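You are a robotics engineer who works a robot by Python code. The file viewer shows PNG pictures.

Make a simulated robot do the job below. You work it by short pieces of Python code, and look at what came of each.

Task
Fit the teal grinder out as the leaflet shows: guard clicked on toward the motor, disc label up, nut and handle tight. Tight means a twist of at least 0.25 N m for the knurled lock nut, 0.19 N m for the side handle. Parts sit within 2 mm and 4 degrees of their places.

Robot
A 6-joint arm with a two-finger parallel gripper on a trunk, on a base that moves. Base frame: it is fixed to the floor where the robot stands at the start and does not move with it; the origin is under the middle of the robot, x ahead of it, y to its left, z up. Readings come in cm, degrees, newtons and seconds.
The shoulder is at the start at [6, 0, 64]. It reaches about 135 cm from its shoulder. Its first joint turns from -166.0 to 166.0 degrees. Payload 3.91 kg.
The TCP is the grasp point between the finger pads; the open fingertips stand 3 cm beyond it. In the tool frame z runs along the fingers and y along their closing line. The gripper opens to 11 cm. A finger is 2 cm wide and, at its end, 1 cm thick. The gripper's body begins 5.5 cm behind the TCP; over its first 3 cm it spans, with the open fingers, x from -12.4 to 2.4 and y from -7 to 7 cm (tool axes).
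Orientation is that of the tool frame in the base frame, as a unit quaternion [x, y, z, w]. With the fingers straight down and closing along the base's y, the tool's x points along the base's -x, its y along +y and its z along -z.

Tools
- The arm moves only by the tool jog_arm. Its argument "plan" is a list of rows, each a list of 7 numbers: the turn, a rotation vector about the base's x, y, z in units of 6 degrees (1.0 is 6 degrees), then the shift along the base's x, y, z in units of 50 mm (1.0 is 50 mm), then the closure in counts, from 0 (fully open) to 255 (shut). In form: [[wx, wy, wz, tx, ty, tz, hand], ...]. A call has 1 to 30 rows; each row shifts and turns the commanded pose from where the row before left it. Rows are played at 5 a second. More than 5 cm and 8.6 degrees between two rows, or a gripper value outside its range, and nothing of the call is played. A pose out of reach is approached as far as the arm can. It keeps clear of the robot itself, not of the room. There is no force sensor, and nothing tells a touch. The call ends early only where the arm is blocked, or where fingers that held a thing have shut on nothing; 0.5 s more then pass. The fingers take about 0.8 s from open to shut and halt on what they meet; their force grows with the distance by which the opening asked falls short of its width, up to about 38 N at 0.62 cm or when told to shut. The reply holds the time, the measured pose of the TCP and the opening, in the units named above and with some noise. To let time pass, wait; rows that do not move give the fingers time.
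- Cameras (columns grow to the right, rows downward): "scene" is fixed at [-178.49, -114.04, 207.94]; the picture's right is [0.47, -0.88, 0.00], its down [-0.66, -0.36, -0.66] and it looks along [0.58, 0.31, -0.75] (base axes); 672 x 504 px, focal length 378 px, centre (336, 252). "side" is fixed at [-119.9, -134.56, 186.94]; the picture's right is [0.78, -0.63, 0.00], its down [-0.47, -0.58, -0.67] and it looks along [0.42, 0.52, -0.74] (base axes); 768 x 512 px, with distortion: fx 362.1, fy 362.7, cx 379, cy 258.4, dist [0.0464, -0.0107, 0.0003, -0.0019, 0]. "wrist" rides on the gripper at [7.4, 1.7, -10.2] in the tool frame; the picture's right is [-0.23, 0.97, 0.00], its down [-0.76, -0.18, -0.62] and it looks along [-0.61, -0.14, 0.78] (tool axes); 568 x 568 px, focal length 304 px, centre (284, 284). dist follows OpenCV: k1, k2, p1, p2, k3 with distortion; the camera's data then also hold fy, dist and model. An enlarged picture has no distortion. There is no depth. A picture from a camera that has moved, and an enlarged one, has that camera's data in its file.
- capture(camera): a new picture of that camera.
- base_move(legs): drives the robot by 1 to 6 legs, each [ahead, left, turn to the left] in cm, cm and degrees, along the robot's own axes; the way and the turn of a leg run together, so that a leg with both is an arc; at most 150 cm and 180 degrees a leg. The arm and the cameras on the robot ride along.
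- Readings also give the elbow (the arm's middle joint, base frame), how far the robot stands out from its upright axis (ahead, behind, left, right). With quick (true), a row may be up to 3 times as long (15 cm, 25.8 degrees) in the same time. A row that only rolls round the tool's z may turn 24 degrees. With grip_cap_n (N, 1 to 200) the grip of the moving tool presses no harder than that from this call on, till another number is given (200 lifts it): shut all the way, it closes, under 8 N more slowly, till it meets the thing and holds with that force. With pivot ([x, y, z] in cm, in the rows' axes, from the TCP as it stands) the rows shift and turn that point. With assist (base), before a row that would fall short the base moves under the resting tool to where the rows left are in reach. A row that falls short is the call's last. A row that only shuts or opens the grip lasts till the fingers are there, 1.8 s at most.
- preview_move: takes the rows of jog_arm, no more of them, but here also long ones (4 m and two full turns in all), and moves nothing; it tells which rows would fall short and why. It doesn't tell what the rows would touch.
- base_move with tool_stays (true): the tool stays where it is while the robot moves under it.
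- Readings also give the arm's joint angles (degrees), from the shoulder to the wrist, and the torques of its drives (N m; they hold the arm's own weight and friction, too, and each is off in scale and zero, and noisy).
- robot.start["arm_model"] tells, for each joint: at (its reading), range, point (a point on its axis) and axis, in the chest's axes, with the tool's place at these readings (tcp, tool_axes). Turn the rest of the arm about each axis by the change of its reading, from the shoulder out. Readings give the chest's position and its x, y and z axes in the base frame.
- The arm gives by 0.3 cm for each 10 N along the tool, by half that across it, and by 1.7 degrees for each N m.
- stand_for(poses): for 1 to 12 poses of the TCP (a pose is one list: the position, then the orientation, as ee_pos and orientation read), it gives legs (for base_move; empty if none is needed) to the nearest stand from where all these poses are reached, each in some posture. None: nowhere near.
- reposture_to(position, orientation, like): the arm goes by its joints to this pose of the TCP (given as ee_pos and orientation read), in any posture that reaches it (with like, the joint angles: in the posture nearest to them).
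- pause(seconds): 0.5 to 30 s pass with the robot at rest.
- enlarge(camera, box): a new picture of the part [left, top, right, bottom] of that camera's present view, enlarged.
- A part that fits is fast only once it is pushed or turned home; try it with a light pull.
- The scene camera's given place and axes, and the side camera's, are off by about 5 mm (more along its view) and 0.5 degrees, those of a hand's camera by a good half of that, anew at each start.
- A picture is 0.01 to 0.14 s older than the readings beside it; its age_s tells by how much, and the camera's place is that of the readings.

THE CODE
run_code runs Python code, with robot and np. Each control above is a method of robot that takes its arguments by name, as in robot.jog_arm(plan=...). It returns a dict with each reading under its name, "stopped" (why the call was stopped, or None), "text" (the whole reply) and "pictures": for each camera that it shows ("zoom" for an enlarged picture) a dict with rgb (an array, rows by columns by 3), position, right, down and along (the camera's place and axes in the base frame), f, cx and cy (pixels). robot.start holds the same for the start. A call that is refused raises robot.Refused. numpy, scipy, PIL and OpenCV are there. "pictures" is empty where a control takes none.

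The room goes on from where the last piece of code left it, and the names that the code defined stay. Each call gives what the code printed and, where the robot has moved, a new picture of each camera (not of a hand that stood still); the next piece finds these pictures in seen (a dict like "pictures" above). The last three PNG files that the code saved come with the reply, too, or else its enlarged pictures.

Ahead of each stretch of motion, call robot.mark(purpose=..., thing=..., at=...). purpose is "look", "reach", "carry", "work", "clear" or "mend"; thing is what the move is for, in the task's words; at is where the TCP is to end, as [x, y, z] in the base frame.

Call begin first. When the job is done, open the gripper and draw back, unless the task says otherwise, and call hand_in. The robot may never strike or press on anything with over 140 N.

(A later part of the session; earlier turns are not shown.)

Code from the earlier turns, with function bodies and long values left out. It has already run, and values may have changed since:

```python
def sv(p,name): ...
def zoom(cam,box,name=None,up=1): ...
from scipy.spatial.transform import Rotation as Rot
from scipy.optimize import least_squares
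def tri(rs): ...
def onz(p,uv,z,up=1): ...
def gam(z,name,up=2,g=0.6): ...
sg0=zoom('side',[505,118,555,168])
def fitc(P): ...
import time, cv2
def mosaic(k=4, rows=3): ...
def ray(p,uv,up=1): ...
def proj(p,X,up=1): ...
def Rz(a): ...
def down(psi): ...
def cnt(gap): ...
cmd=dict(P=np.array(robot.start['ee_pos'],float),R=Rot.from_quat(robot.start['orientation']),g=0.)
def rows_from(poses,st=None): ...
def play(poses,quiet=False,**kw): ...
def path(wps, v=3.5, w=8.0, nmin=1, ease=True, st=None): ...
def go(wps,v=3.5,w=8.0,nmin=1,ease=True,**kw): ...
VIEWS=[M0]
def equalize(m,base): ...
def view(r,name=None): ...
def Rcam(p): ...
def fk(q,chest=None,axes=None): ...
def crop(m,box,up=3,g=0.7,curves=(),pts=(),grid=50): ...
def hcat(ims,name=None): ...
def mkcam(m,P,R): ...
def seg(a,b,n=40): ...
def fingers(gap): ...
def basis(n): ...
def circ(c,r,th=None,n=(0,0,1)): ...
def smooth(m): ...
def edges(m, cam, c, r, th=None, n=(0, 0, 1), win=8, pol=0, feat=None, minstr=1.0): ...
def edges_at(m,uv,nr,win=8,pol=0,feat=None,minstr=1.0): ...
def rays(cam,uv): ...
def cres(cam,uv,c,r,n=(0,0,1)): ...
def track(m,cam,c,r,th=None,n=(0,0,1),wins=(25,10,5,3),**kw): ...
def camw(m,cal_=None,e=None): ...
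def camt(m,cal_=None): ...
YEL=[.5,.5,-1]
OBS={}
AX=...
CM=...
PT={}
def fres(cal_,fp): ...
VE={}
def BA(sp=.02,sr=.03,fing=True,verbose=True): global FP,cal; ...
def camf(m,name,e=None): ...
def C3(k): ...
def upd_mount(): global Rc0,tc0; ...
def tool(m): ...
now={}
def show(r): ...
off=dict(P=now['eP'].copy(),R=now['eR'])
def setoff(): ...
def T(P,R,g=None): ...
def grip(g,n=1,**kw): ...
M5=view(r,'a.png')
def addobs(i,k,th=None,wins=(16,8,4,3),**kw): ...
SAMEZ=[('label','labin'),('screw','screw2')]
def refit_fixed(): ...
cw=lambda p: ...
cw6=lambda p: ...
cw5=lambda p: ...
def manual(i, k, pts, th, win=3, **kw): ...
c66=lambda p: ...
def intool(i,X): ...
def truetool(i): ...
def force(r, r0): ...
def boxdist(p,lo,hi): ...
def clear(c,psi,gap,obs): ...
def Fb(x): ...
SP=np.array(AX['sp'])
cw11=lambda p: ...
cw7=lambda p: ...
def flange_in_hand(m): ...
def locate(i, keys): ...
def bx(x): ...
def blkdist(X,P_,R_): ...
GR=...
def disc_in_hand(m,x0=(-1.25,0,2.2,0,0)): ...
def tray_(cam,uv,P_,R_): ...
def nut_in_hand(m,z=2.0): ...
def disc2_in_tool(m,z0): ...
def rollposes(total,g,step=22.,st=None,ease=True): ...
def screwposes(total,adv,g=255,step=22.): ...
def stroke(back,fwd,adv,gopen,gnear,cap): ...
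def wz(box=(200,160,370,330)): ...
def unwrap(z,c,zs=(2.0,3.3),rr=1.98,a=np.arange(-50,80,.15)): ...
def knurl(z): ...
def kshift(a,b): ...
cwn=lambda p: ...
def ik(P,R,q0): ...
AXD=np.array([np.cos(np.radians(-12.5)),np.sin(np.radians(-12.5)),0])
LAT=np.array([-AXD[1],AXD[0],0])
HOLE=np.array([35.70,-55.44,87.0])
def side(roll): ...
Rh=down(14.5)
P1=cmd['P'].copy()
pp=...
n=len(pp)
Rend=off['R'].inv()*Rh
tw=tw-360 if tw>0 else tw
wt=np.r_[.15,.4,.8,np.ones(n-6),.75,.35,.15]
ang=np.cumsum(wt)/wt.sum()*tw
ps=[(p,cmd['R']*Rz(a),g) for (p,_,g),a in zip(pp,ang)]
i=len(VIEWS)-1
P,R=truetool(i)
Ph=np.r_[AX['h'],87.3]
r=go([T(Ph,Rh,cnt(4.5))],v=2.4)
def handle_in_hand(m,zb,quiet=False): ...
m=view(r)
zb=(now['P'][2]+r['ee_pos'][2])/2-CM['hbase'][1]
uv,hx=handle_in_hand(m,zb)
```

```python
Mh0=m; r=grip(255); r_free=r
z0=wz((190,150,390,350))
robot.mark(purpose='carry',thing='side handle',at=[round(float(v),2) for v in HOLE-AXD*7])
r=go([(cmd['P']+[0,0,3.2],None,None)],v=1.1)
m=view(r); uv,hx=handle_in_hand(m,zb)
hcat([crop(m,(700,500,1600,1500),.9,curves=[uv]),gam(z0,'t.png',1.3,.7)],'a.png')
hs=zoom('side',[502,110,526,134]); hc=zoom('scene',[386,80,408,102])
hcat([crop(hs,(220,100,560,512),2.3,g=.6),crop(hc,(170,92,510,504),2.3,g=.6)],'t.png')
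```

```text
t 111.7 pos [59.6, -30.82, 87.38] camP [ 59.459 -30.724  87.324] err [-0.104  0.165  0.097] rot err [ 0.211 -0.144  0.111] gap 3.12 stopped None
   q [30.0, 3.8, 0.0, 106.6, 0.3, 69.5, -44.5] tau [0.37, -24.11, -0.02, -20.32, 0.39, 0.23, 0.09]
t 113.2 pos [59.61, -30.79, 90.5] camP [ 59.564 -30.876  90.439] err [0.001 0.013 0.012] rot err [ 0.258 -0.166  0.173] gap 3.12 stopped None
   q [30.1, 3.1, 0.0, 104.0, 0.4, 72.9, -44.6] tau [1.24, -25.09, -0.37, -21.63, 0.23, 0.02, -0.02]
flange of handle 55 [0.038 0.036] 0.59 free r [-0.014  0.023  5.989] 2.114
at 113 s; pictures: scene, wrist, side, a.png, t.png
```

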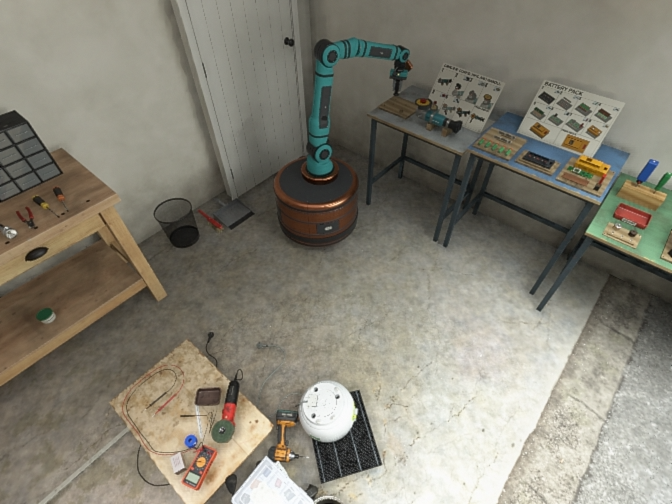

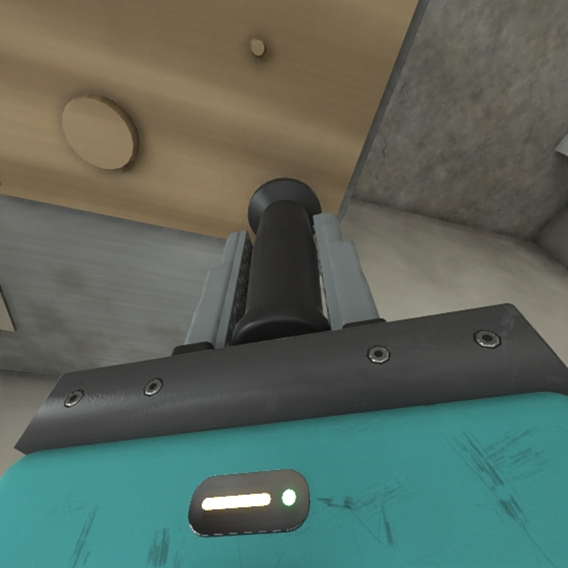

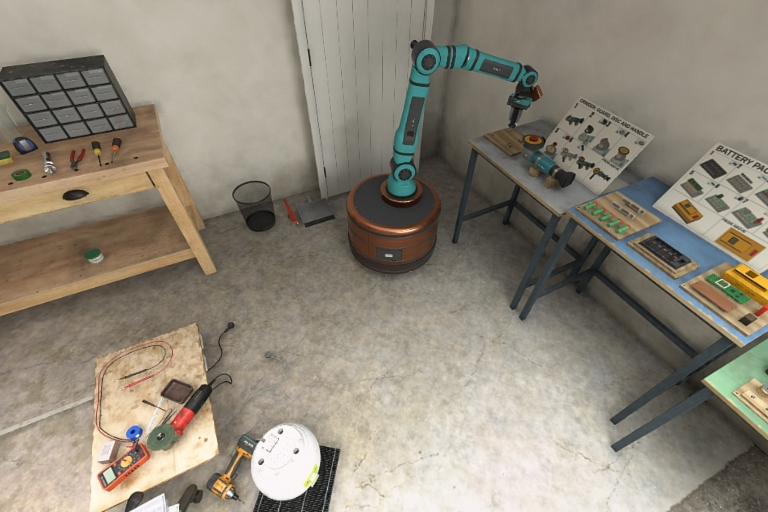

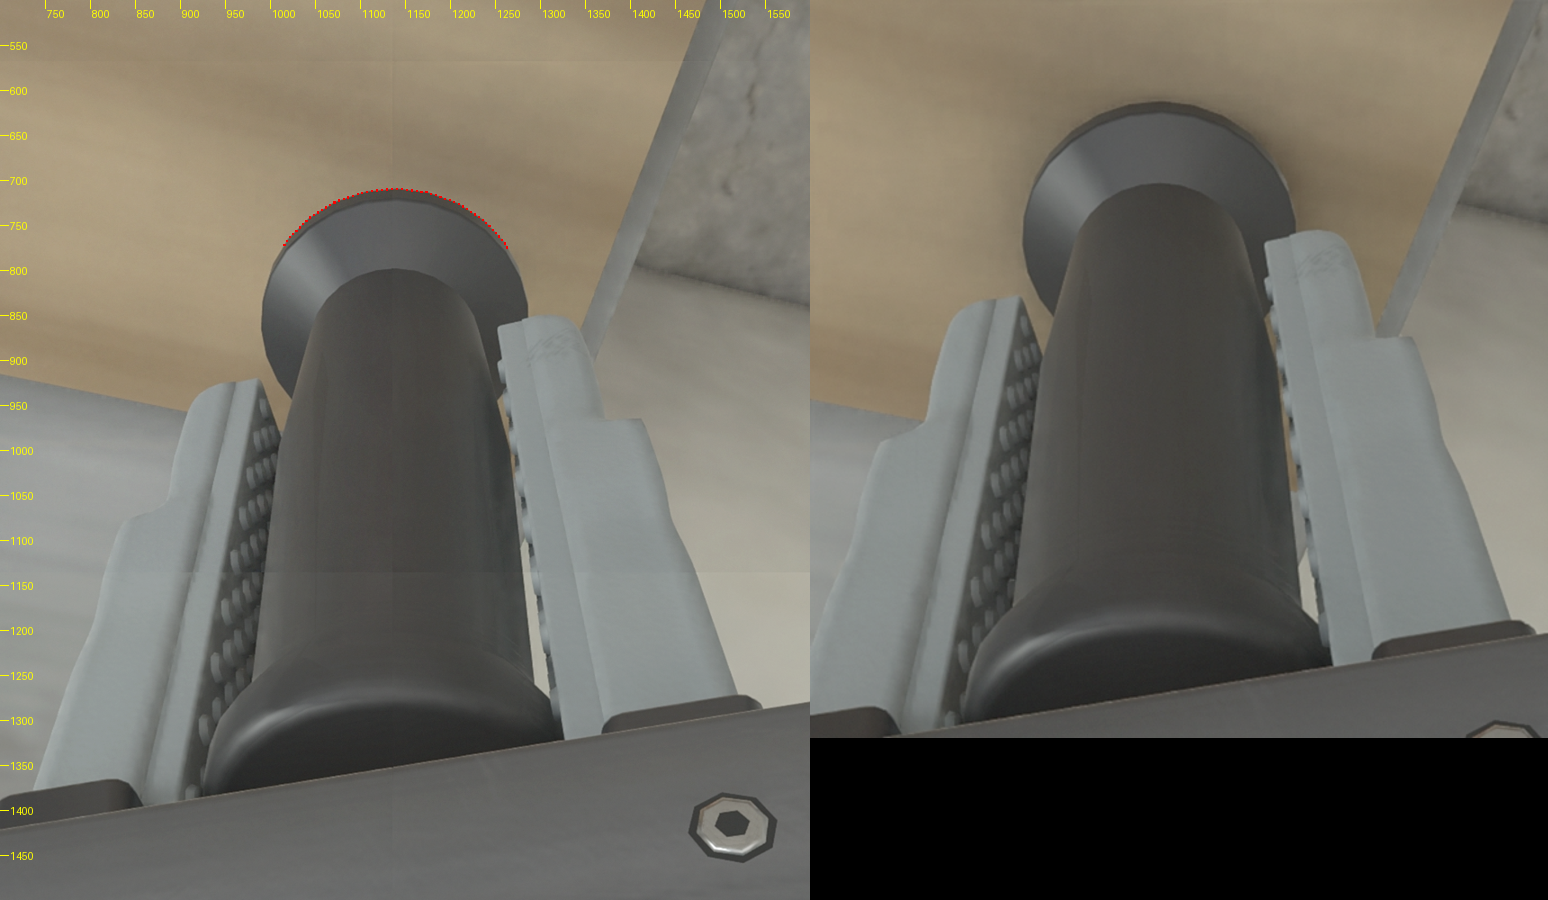

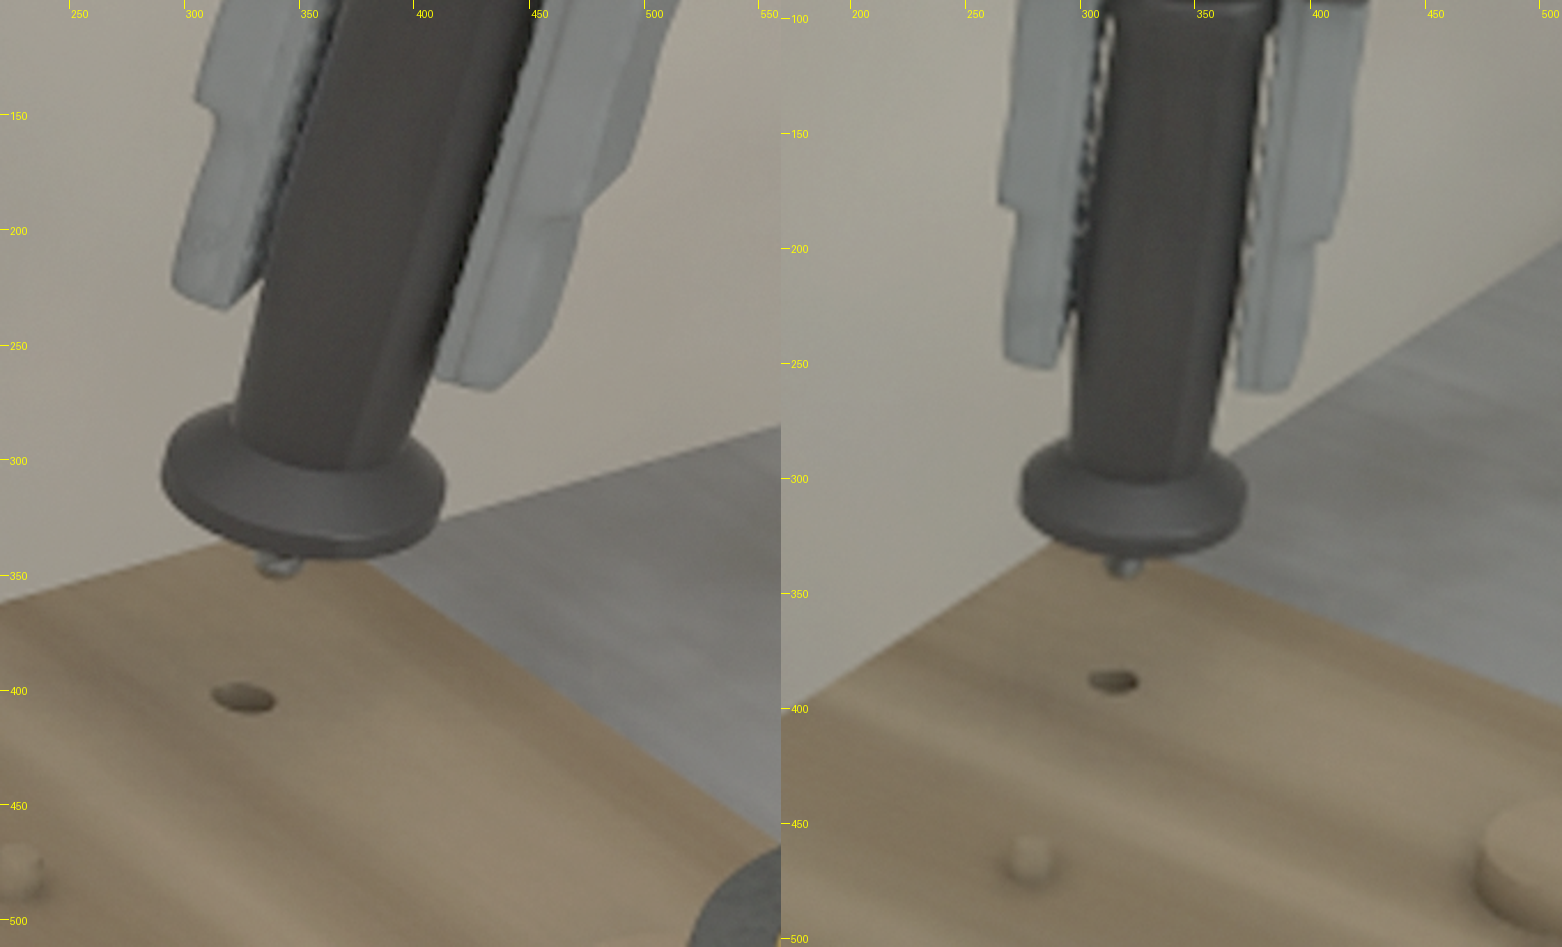

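```python
refit_fixed()
ax=np.r_[AX['h'],0]
def onaxis(cam,uv):
    o,d=ray(cam,uv); t=((ax-o)[:2]@d[:2])/(d[:2]@d[:2]); return (o+t*d)[2]
print('tray hole z',onaxis(camf(hs,'side'),np.array((243,697))/2.3+[220,100]),'stud tip',onaxis(camf(hs,'side'),np.array((277,570))/2.3+[220,100]),onaxis(camf(hc,'scene'),np.array((1113-782,681))/2.3+[170,92]),onaxis(camf(hc,'scene'),np.array((1123-782,572))/2.3+[170,92]))
def pitch(th): return Rot.from_rotvec(-LAT*np.radians(th))*down(14.5)
print((pitch(90)*side(-27).inv()).magnitude())
off.update(P=np.array([-.1,.1,.05]),R=Rot.identity())
Ppre=HOLE-AXD*14.0
full=path([T((54,-31.3,94.5),pitch(13)),T((39,-35.5,95),pitch(48)),T((25,-45,91),pitch(82)),T(Ppre,pitch(90))],v=3.0,w=7)
q=r['joint angles']; NUT=np.concatenate([GR,circ([*SP,93.8],5),circ([*SP,95],2)])
for k,(p,R_,g) in enumerate(full):
    q=ik(p,R_,q); pts=p+R_.apply([[0,0,7.3],[0,0,6],[9,2,-10],[0,0,0]])
    print(k,p.round(1),q.round(0),'tip',pts[0].round(1),'cam',pts[2].round(1),round(min(np.linalg.norm(NUT-x,axis=1).min() for x in pts),1),round(blkdist(NUT,p,R_),1))
print(robot.preview_move(plan=rows_from(full))['text'])
```

```text
side [ 0.351 -0.08   0.163  0.014 -0.084 -0.159] 9.099768664746474
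scene [-0.036 -0.06   0.09  -0.254 -0.496  0.442] 5.627850878638243
tray hole z 81.2271528763558 stud tip 83.32018861365923 81.18824345414617 83.2821475708409
2.1733253756880707e-16
0 [ 58.8 -30.9  91.2] [ 31.   2.   0. 105.   1.  72. -45.] tip [ 59.  -31.   83.9] cam [ 49.3 -31.1 100.9] 21.9 30.2
1 [ 57.2 -31.   92.8] [ 32.  -1.   0. 106.   2.  69. -47.] tip [ 57.9 -31.2  85.5] cam [ 47.1 -31.1 101.8] 21.6 29.0
2 [ 54.9 -31.3  94.3] [ 34.  -4.   0. 109.   5.  65. -50.] tip [ 56.3 -31.6  87.1] cam [ 43.9 -31.2 102.4] 21.1 27.5
3 [ 52.4 -31.7  94.6] [ 37.  -8.   0. 112.   8.  60. -55.] tip [ 54.5 -32.1  87.6] cam [ 40.7 -31.4 101.5] 20.3 25.5
4 [ 49.7 -32.2  94.7] [ 41. -11.   0. 116.  13.  55. -61.] tip [ 52.5 -32.9  88. ] cam [ 37.3 -31.8 100.3] 19.7 23.5
5 [ 46.8 -33.   94.8] [ 45. -15.   0. 120.  20.  51. -69.] tip [ 50.4 -33.8  88.5] cam [ 33.9 -32.5  99. ] 18.2 21.7
6 [ 44.  -33.8  94.9] [ 50. -17.   0. 123.  29.  48. -80.] tip [ 48.2 -34.8  89. ] cam [ 30.7 -33.2  97.6] 16.7 20.3
7 [ 41.2 -34.8  94.9] [ 56. -19.   0. 126.  40.  47. -91.] tip [ 46.  -35.9  89.6] cam [ 27.7 -34.1  96.2] 15.5 19.4
8 [ 38.6 -35.8  94.9] [  62.  -21.    0.  129.   51.   48. -104.] tip [ 44.  -37.   90.2] cam [ 25.  -35.1  94.8] 13.9 18.9
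9 [ 36.  -37.   94.7] [  68.  -21.    0.  131.   60.   51. -115.] tip [ 41.8 -38.3  90.5] cam [ 22.5 -36.3  93.2] 12.5 18.5
10 [ 33.4 -38.3  94.2] [  74.  -20.    0.  133.   69.   55. -125.] tip [ 39.6 -39.7  90.6] cam [ 20.1 -37.7  91.5] 11.0 18.3
11 [ 30.8 -39.9  93.5] [  80.  -19.    0.  135.   76.   60. -134.] tip [ 37.3 -41.3  90.5] cam [ 17.9 -39.4  89.5] 9.7 18.1
12 [ 28.5 -41.6  92.7] [  85.  -17.    0.  136.   81.   66. -142.] tip [ 35.3 -43.1  90.4] cam [ 16.  -41.1  87.5] 8.8 18.2
13 [ 26.5 -43.4  91.8] [  88.  -13.    0.  137.   86.   71. -148.] tip [ 33.5 -44.9  90.1] cam [ 14.5 -43.1  85.4] 8.2 18.5
14 [ 25.  -45.2  90.9] [  91.  -10.    0.  137.   91.   76. -154.] tip [ 32.1 -46.8  89.9] cam [ 13.7 -45.1  83.4] 7.7 18.5
15 [ 23.8 -47.4  89.8] [  93.   -6.    0.  136.   92.   79. -157.] tip [ 30.9 -48.9  89.1] cam [ 12.8 -47.3  81.8] 6.9 18.2
16 [ 22.8 -49.8  88.5] [  94.   -2.    0.  135.   94.   82. -160.] tip [ 30.  -51.3  88.2] cam [ 12.2 -49.7  80.1] 6.6 17.9
17 [ 22.3 -51.6  87.5] [  94.    1.    0.  134.   95.   84. -162.] tip [ 29.5 -53.2  87.4] cam [ 11.9 -51.6  78.7] 7.0 17.8
18 [ 22.1 -52.5  87. ] [  95.    2.    0.  134.   96.   85. -163.] tip [ 29.3 -54.1  87. ] cam [ 11.9 -52.6  78. ] 7.3 17.7
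every row is in reach
at 113 s; pictures: scene, wrist, side
```

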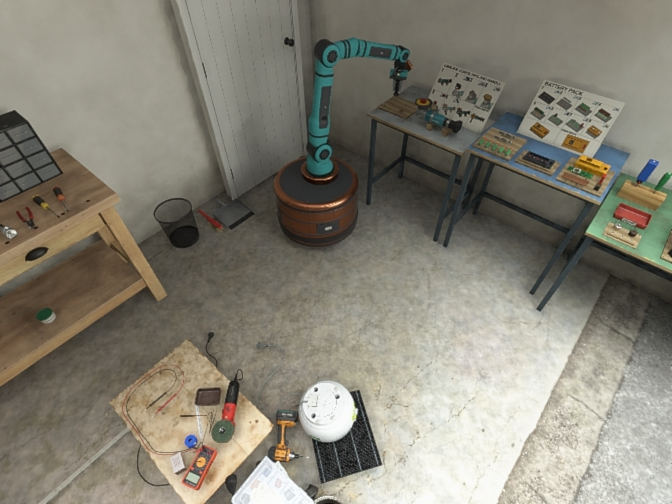

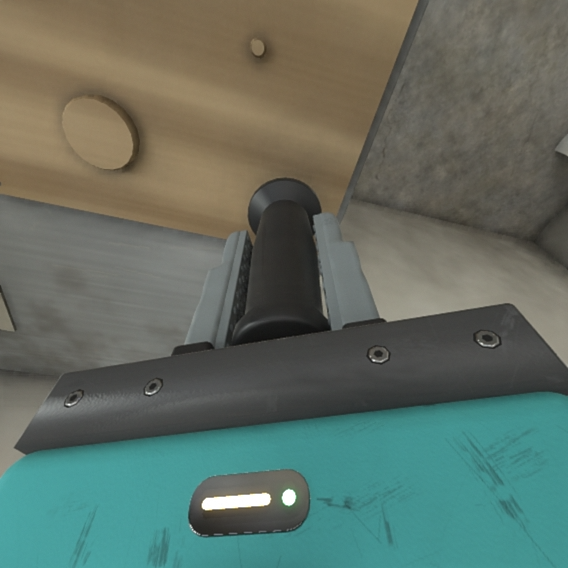

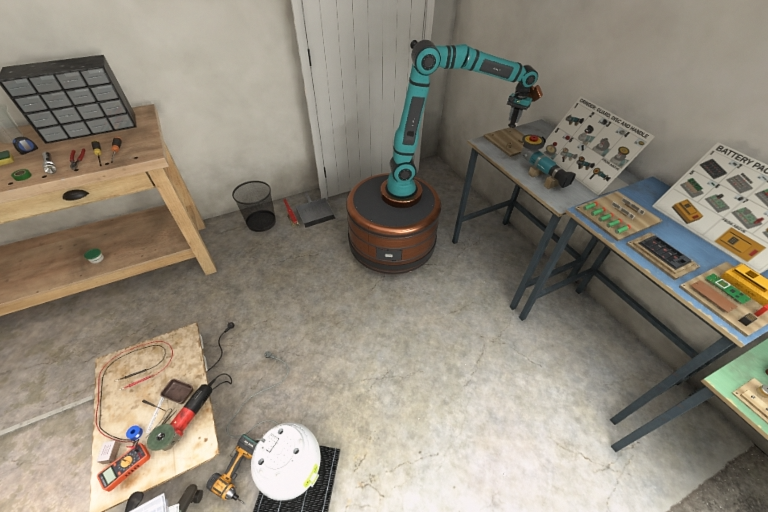

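```python
hx0=hx.copy()
r=go([T((54,-31.3,94.5),pitch(13)),T((44.5,-33.6,95),pitch(35))],v=3.0,w=7)
z=wz((213,150,355,292)); uv,hx=handle_in_hand(z,zb)
if np.linalg.norm(hx-hx0)<.06:
    r=go([T((33.3,-38.2,94.2),pitch(61)),T((25,-45,91),pitch(82)),T(Ppre,pitch(90))],v=3.0,w=6.5)
m=view(r,'a.png'); i=len(VIEWS)-1; uv,hx=handle_in_hand(m,zb)
gam(zoom('side',[455,110,575,215]),'b.png',1.6,.7)
```

```text
t 115.3 pos [44.66, -33.57, 95.16] camP [ 44.719 -33.606  95.138] err [0.119 0.094 0.188] rot err [-0.258 -0.212  0.421] gap 3.12 stopped None
   q [49.1, -17.0, 0.0, 122.4, 27.5, 48.4, -77.8] tau [0.36, -7.19, -0.48, -22.76, 1.01, -0.87, 0.06]
flange of handle 55 [0.036 0.04 ] 0.57 free r [-0.014  0.027  5.989] 2.112
t 118.7 pos [22.08, -52.44, 86.92] camP [ 22.053 -52.587  87.102] err [-0.079 -0.077  0.152] rot err [-0.173  0.103 -0.054] gap 3.12 stopped None
   q [94.9, 1.7, 0.0, 133.9, 95.5, 84.6, -163.2] tau [0.58, -19.21, -0.34, -16.3, 1.64, 1.42, 0.04]
flange of handle 47 [0.046 0.054] 0.49 free r [-0.005  0.033  5.989] 2.118
at 119 s; pictures: scene, wrist, side, a.png, b.png
```

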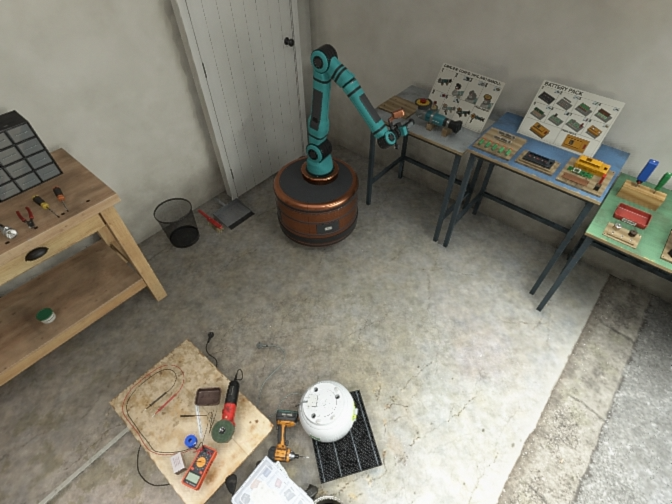

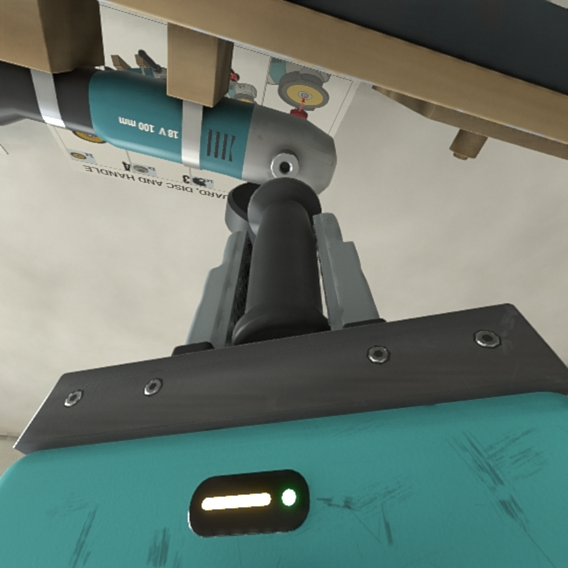

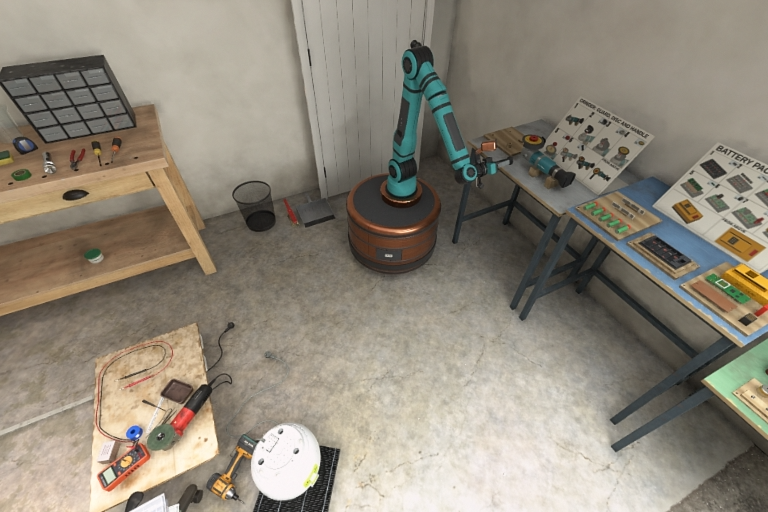

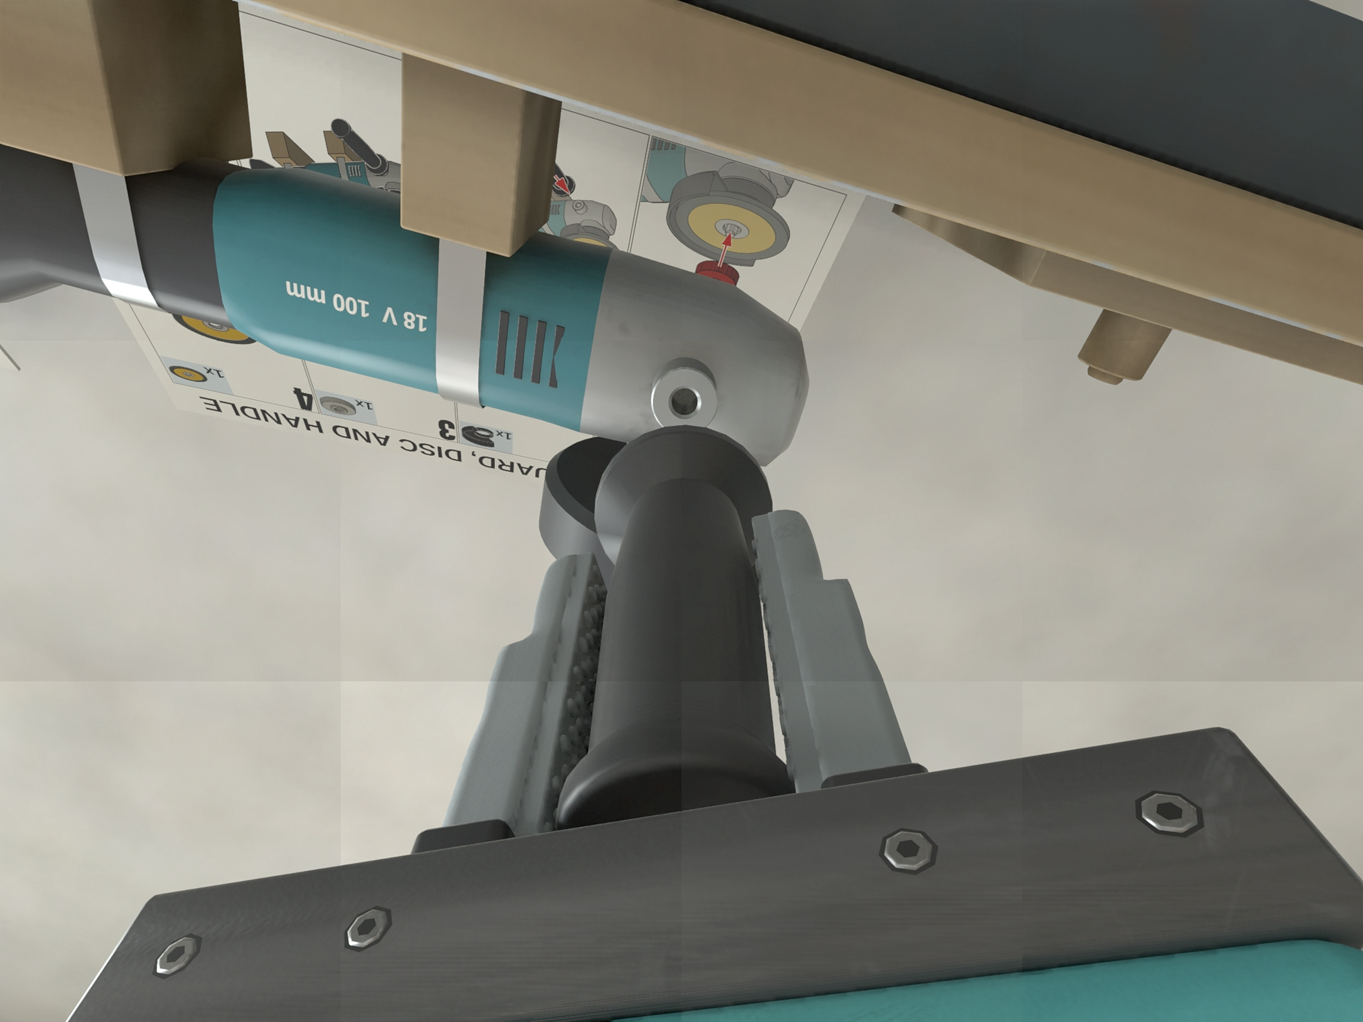

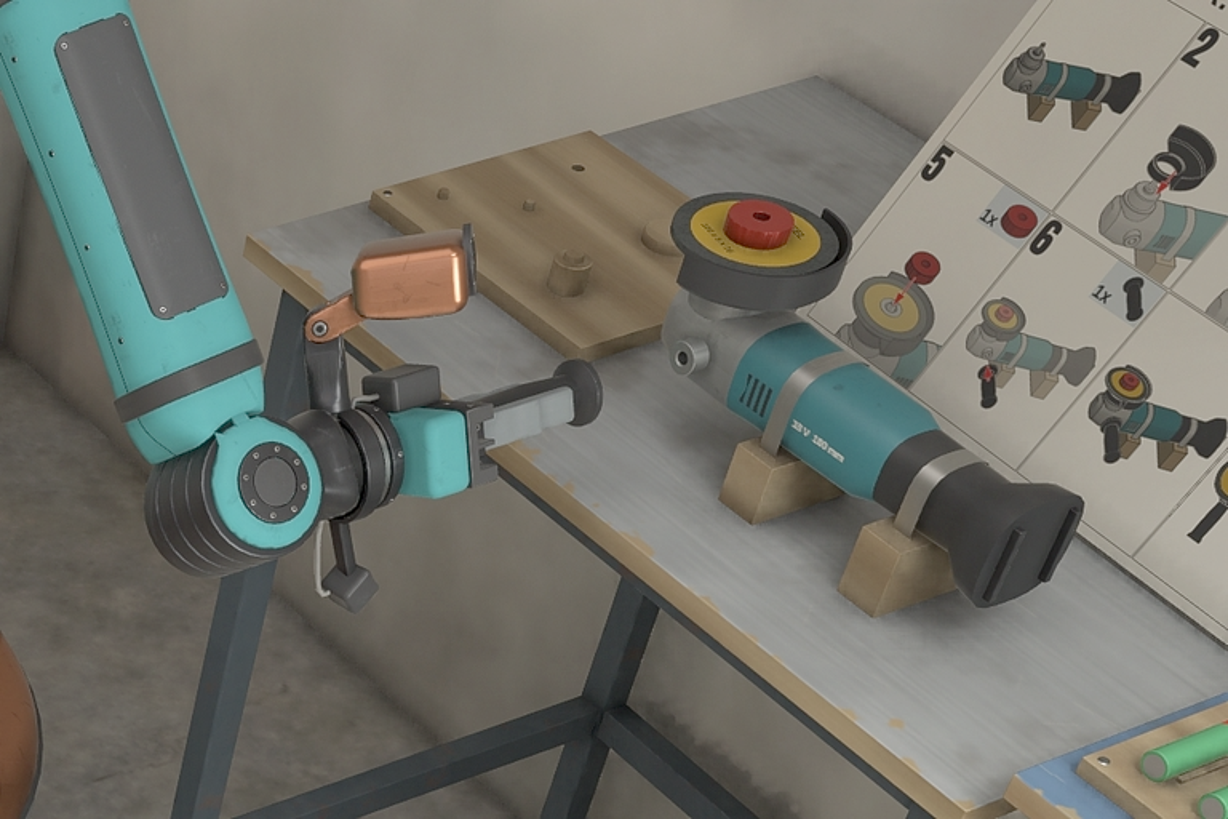

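```python
Mp=m; ip=i; ct=camt(m); cmdp=dict(cmd); nowp=dict(now)
h0=onz(ct,(684.5,401),14.0,.6); print(h0)
a=track(m,ct,h0,.5,np.arange(0,360,5),wins=(5,3),pol=1); print(len(a[0]),a[1:])
b=track(m,ct,h0,1.06,np.arange(-120,140,5),wins=(5,3),pol=-1); print(len(b[0]),b[1:])
crop(m,(1060,580,1220,740),6,curves=[a[0],b[0]]).save('a.png')
c5=camw(M5,e=VE[5]); hp=proj(ct,a[1])
X=tri([ray(c5,cw((1160,55))),ray(camf(sg0,'side'),(639,772),2),ray(camw(m),hp)]); print(X, 'in tool',intool(i,X[0]))
print('axis check: hole->spindle', (C3('stop')-X[0])@AXD,(C3('stop')-X[0])@LAT, np.degrees(np.arctan2(*(PT['b2']-PT['b1'])[1::-1])),np.degrees(np.arctan2(*(PT['b4']-PT['b3'])[1::-1])))
print('b3',proj(camw(m),PT['b3'],.6))
sp0=zoom('side',[500,143,532,175]); cp0=zoom('scene',[398,102,428,130]); hcat([gam(sp0,'t.png',1.2,.7),gam(cp0,'t.png',1.2,.7)],'t.png')
```

```text
[ 0.087  0.104 14.   ]
43 (array([ 0.092,  0.079, 14.   ]), np.float64(0.4590510907962096), np.float64(0.5359806089680418))
42 (array([ 0.048,  0.075, 14.   ]), np.float64(1.0721596527064305), np.float64(0.4853127013674487))
(array([ 35.652, -55.496,  86.941]), [0.06, 0.07, 0.09]) in tool [ 0.077  0.17  13.907]
axis check: hole->spindle 4.359894303299026 1.2239622929241056 -102.489430325171 -102.47639716845772
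b3 [401.662 220.631]
at 119 s; pictures: a.png, t.png
```

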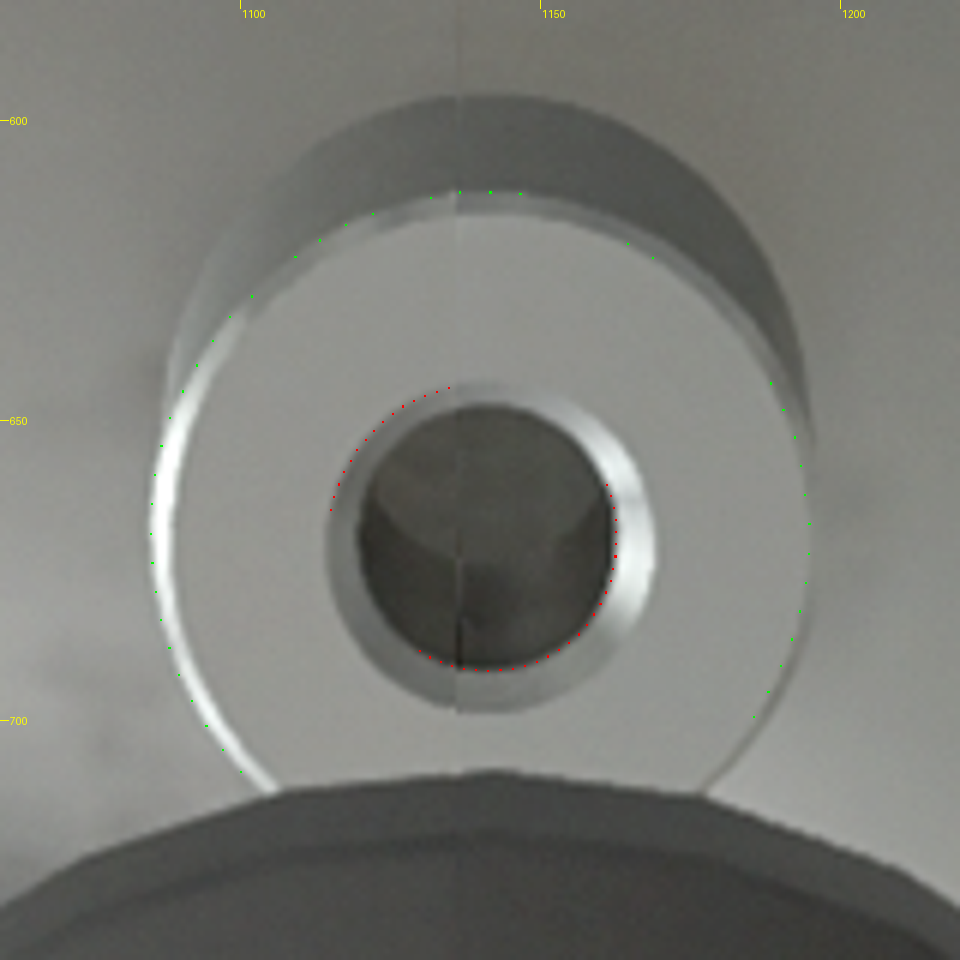

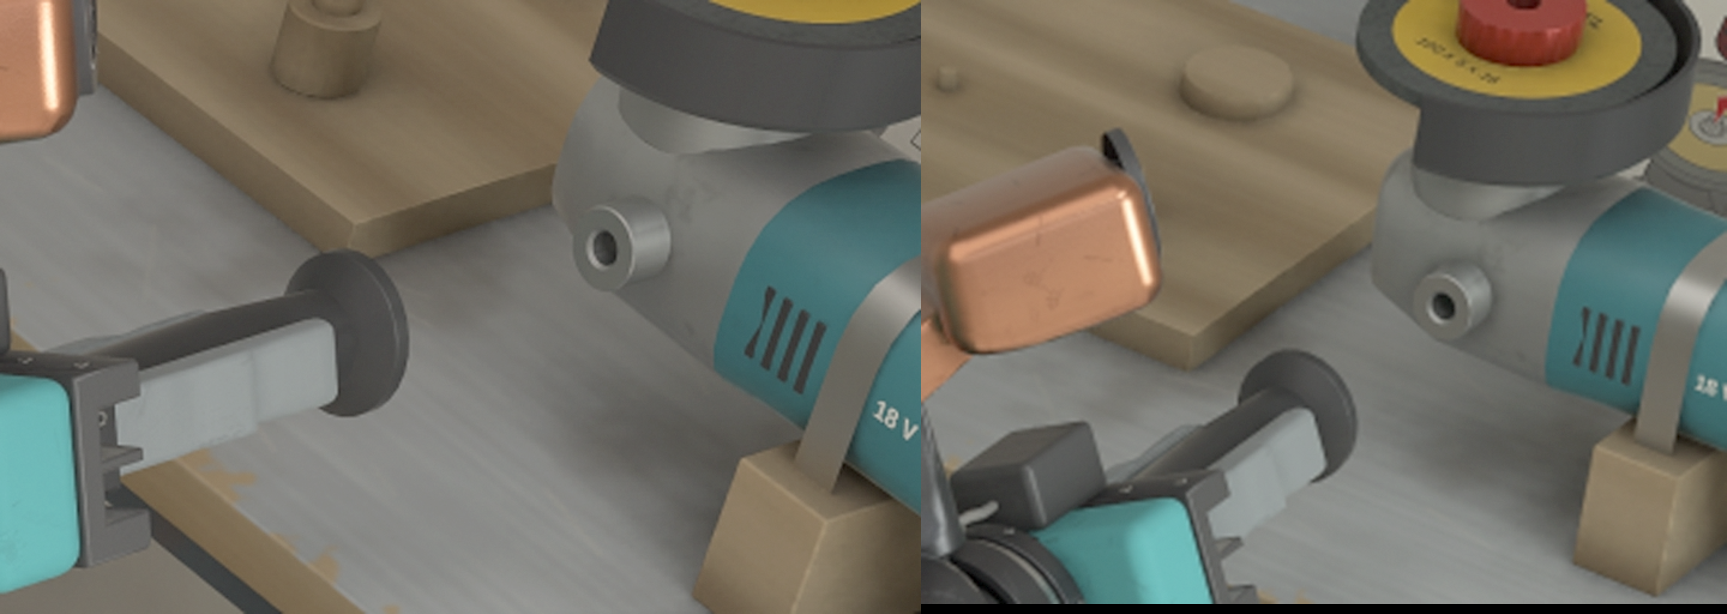

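```python
hT=onz(ct,(1141.7,671.3),13.93); print(hT); stud=np.array([.035,.05,7.16])
Rm=Rot.from_quat([now['R'].as_quat(),Rot.from_quat(r['orientation']).as_quat()]).mean()
r=go([(cmd['P']+Rm.apply(hT-stud)-AXD*.3,None,None)],v=1.8); r_free=r
m=view(r,'a.png'); i=len(VIEWS)-1; uv,hx=handle_in_hand(m,zb)
# features on the motor, placed on its cylinder in the first view, give the hand's new pose against the hole
cwp=camw(Mp); Pp,Rp=truetool(ip); Hw=Pp+Rp.apply(hT); C0=Hw+AXD*4.38
def oncyl(uv,rad=3.0):
    o,d=ray(cwp,uv); o2=(o-C0)-((o-C0)@LAT)*LAT; d2=d-(d@LAT)*LAT; A=d2@d2; B=o2@d2; D=B*B-A*(o2@o2-rad*rad)
    return None if D<0 else o+d*(-B-np.sqrt(D))/A
def relpose(m,verbose=True):
    cam=camw(m); g0=cv2.cvtColor(Mp['rgb'],cv2.COLOR_RGB2GRAY).astype(np.float32); g1=cv2.cvtColor(m['rgb'],cv2.COLOR_RGB2GRAY).astype(np.float32); Xs=[];us=[]
    for u in np.array([(297,291),(320,298),(350,306),(388,316),(412,321),(505,316),(540,324),(558,330),(502,368),(536,378),(552,382)])/.6:
        X=oncyl(u); q=np.array([u+d for d in([-20,-20],[20,-20],[20,20],[-20,20])]); q1=proj(cam,np.array([oncyl(x) for x in q])); c=proj(cam,X)
        if not(50<c[0]<2200 and 50<c[1]<1300): continue
        ci=np.round(c).astype(int); Hm=cv2.getPerspectiveTransform((q1-ci+28-.5).astype(np.float32),(q-.5).astype(np.float32))
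        t=cv2.warpPerspective(g0,Hm,(56,56),flags=cv2.WARP_INVERSE_MAP|cv2.INTER_CUBIC); cc=cv2.matchTemplate(g1[ci[1]-48:ci[1]+48,ci[0]-48:ci[0]+48],t,cv2.TM_CCOEFF_NORMED)
        cc4=cv2.resize(cc,None,fx=5,fy=5,interpolation=cv2.INTER_CUBIC); _,mx,_,l=cv2.minMaxLoc(cc4)
        if mx>.75: Xs.append(X); us.append(c+(np.array(l)+.5)/5-.5-20)
    Xs=np.array(Xs); us=np.array(us)
    s=least_squares(lambda e:np.r_[e[:3]/.1,e[3:]/.12,(proj(camw(m,e=e),Xs)-us).ravel()/1.5],np.zeros(6),loss='soft_l1'); print(len(Xs),s.x,round(s.cost,2)); return s.x
VE[i]=relpose(m); print('hole in tool',intool(i,Hw))
sp1=zoom('side',[500,143,532,175]); cp1=zoom('scene',[398,102,428,130]); hcat([gam(sp1,'t.png',1.2,.7),gam(cp1,'t.png',1.2,.7)],'t.png')
```

```text
[ 0.05   0.112 13.93 ]
t 120.3 pos [28.32, -53.92, 86.96] camP [ 28.3   -53.849  86.923] err [-0.157  0.021  0.026] rot err [-0.098  0.154 -0.005] gap 3.12 stopped None
   q [87.4, 2.8, 0.0, 132.7, 100.9, 79.4, -163.8] tau [1.53, -20.1, -0.56, -17.63, 1.49, 1.5, 0.07]
flange of handle 55 [0.054 0.05 ] 0.54 free r [0.009 0.039 5.989] 2.108
11 [-0.08   0.028  0.112 -0.017  0.013 -0.095] 1.61
hole in tool [0.025 0.014 7.491]
at 120 s; pictures: scene, wrist, side, a.png, t.png
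```

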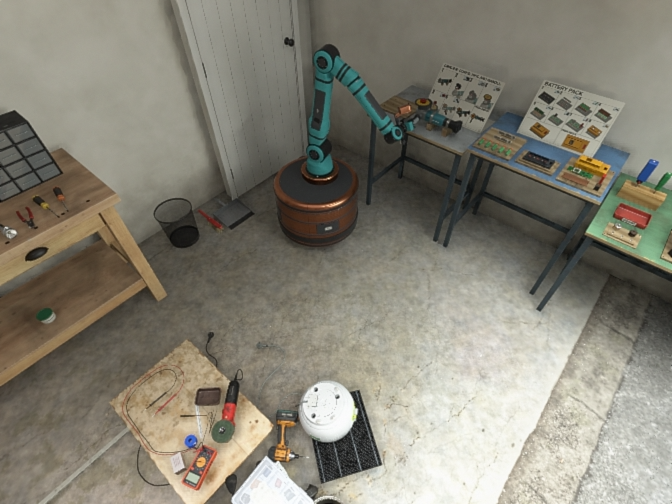

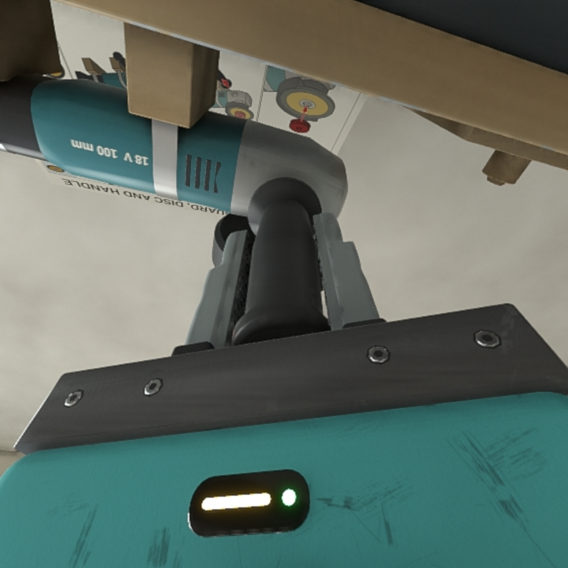

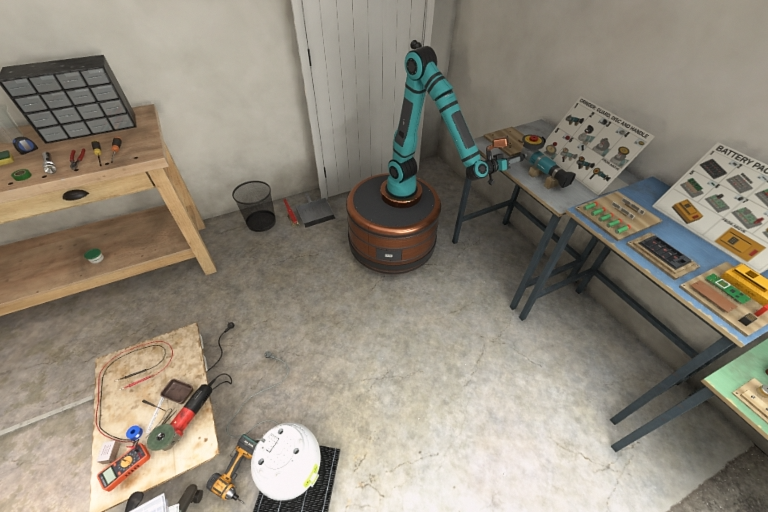

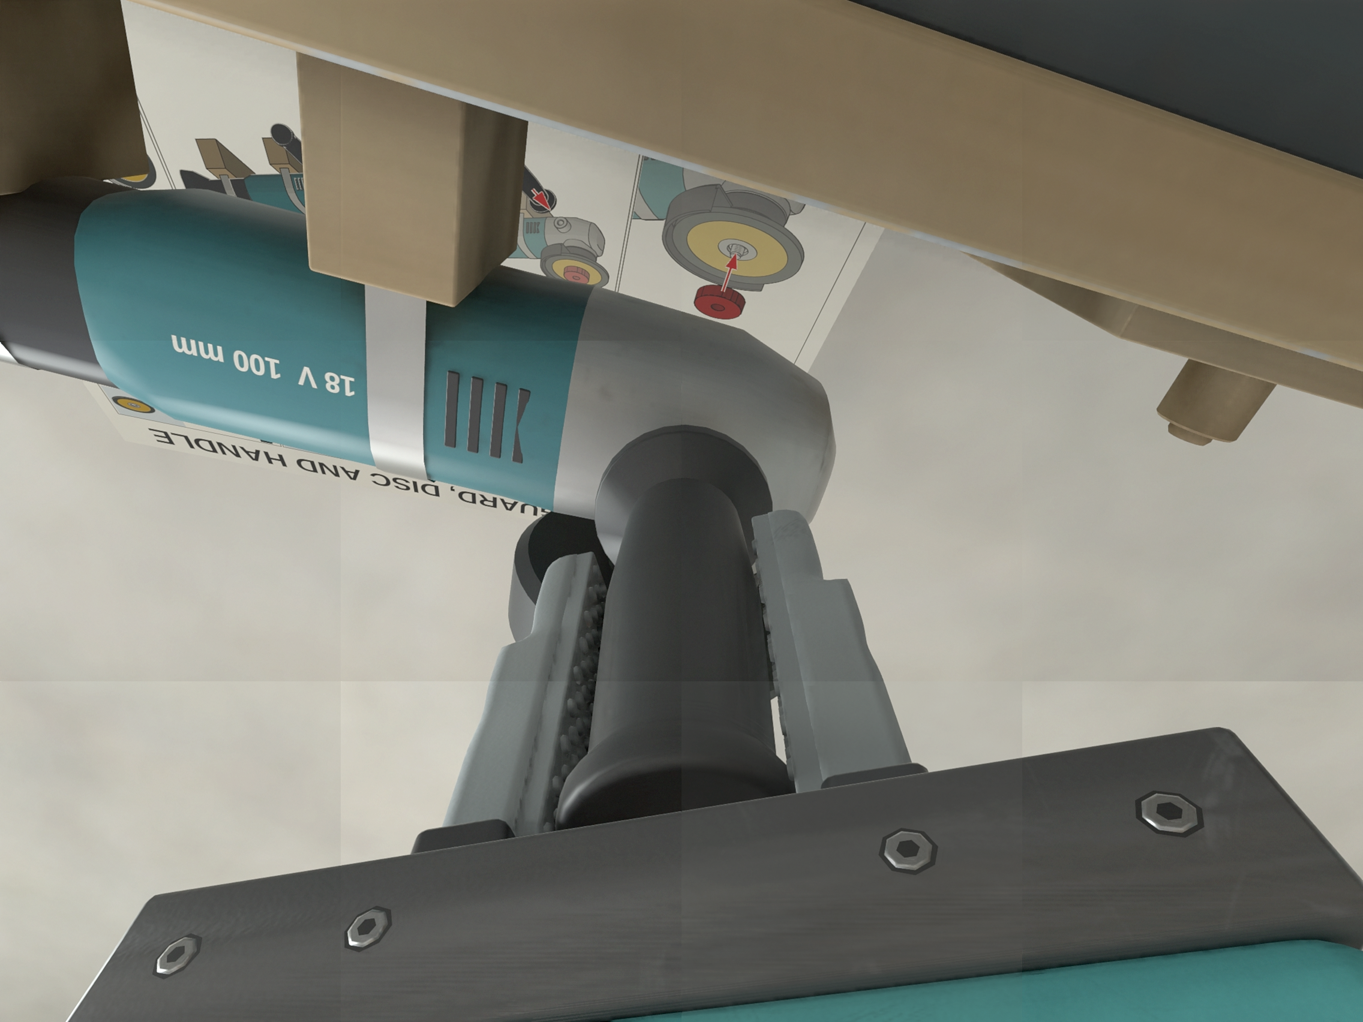

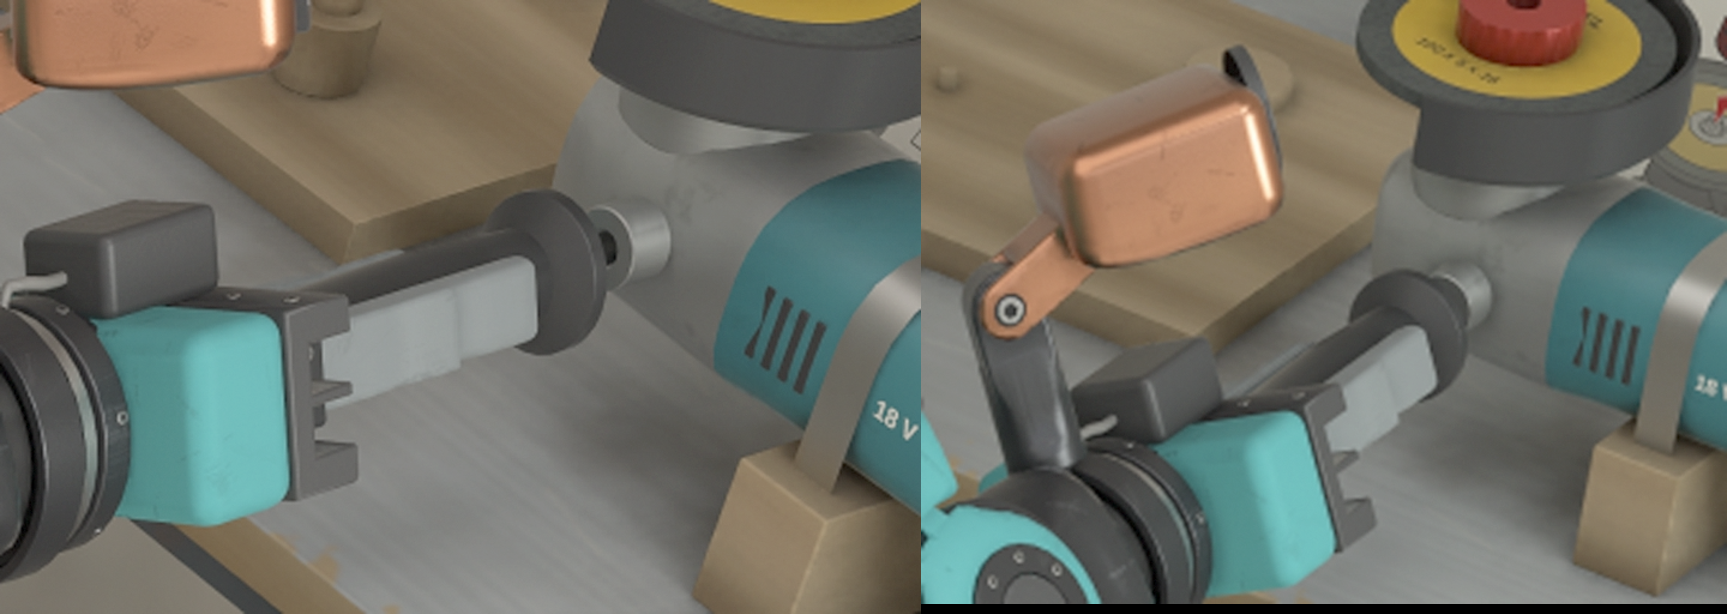

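```python
P0=cmd['P']+Rm.apply([-.015,-.03,0])
r=play([(P0+AXD*d,cmd['R'],255) for d in (.15,.38,.6,.78)]); print(force(r,r_free))
m=view(r); i=len(VIEWS)-1; VE[i]=relpose(m); hz=intool(i,Hw); print('hole in tool',hz); dcur=.78
while (7.49-hz[2])>dcur-.15 and dcur<1.4:
    dcur+=.3; r=play([(P0+AXD*d,cmd['R'],255) for d in (dcur-.15,dcur)]); print(force(r,r_free))
    m=view(r); i=len(VIEWS)-1; VE[i]=relpose(m); hz=intool(i,Hw); print('hole in tool',hz)
uv,hx=handle_in_hand(m,zb); print(dcur)
sp1=zoom('side',[500,143,532,175]); cp1=zoom('scene',[398,102,428,130]); hcat([gam(sp1,'t.png',1.2,.7),gam(cp1,'t.png',1.2,.7)],'t.png')
```

```text
t 121.7 pos [29.21, -53.92, 87.12] camP [ 29.331 -53.918  87.185] err [0.117 0.14  0.26 ] rot err [-0.132  0.034 -0.131] gap 3.13 stopped None
   q [86.4, 3.0, 0.0, 132.5, 101.8, 78.7, -163.8] tau [1.18, -20.2, -0.43, -16.86, 1.84, 2.34, -0.02]
[ 0.01  -1.539  0.465]
11 [-0.127 -0.094 -0.081  0.064 -0.031 -0.102] 2.31
hole in tool [0.089 0.02  6.533]
t 122.2 pos [29.21, -53.93, 87.12] camP [ 29.334 -53.929  87.181] err [-0.174  0.194  0.257] rot err [-0.147 -0.007 -0.094] gap 3.12 stopped None
   q [86.3, 3.0, 0.0, 132.4, 101.8, 78.7, -163.9] tau [-0.85, -19.27, -0.24, -17.26, 1.9, 0.75, -0.01]
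[-4.562  0.324  1.243]
11 [-0.124 -0.095 -0.084  0.065 -0.032 -0.1  ] 2.33
hole in tool [0.086 0.022 6.53 ]
t 122.8 pos [29.21, -53.93, 87.12] camP [ 29.333 -53.93   87.178] err [-0.467  0.258  0.253] rot err [-0.146  0.005 -0.101] gap 3.12 stopped None
   q [86.2, 3.1, 0.0, 132.4, 101.8, 78.6, -163.9] tau [-5.01, -19.61, -0.44, -18.92, 2.1, 0.64, 0.13]
[-13.104   2.209  -0.401]
11 [-0.126 -0.094 -0.084  0.064 -0.031 -0.095] 2.28
hole in tool [0.082 0.023 6.531]
flange of handle 55 [0.009 0.001] 0.49 free r [-0.031 -0.009  5.989] 2.104
1.3800000000000001
at 123 s; pictures: scene, wrist, side, t.png
```

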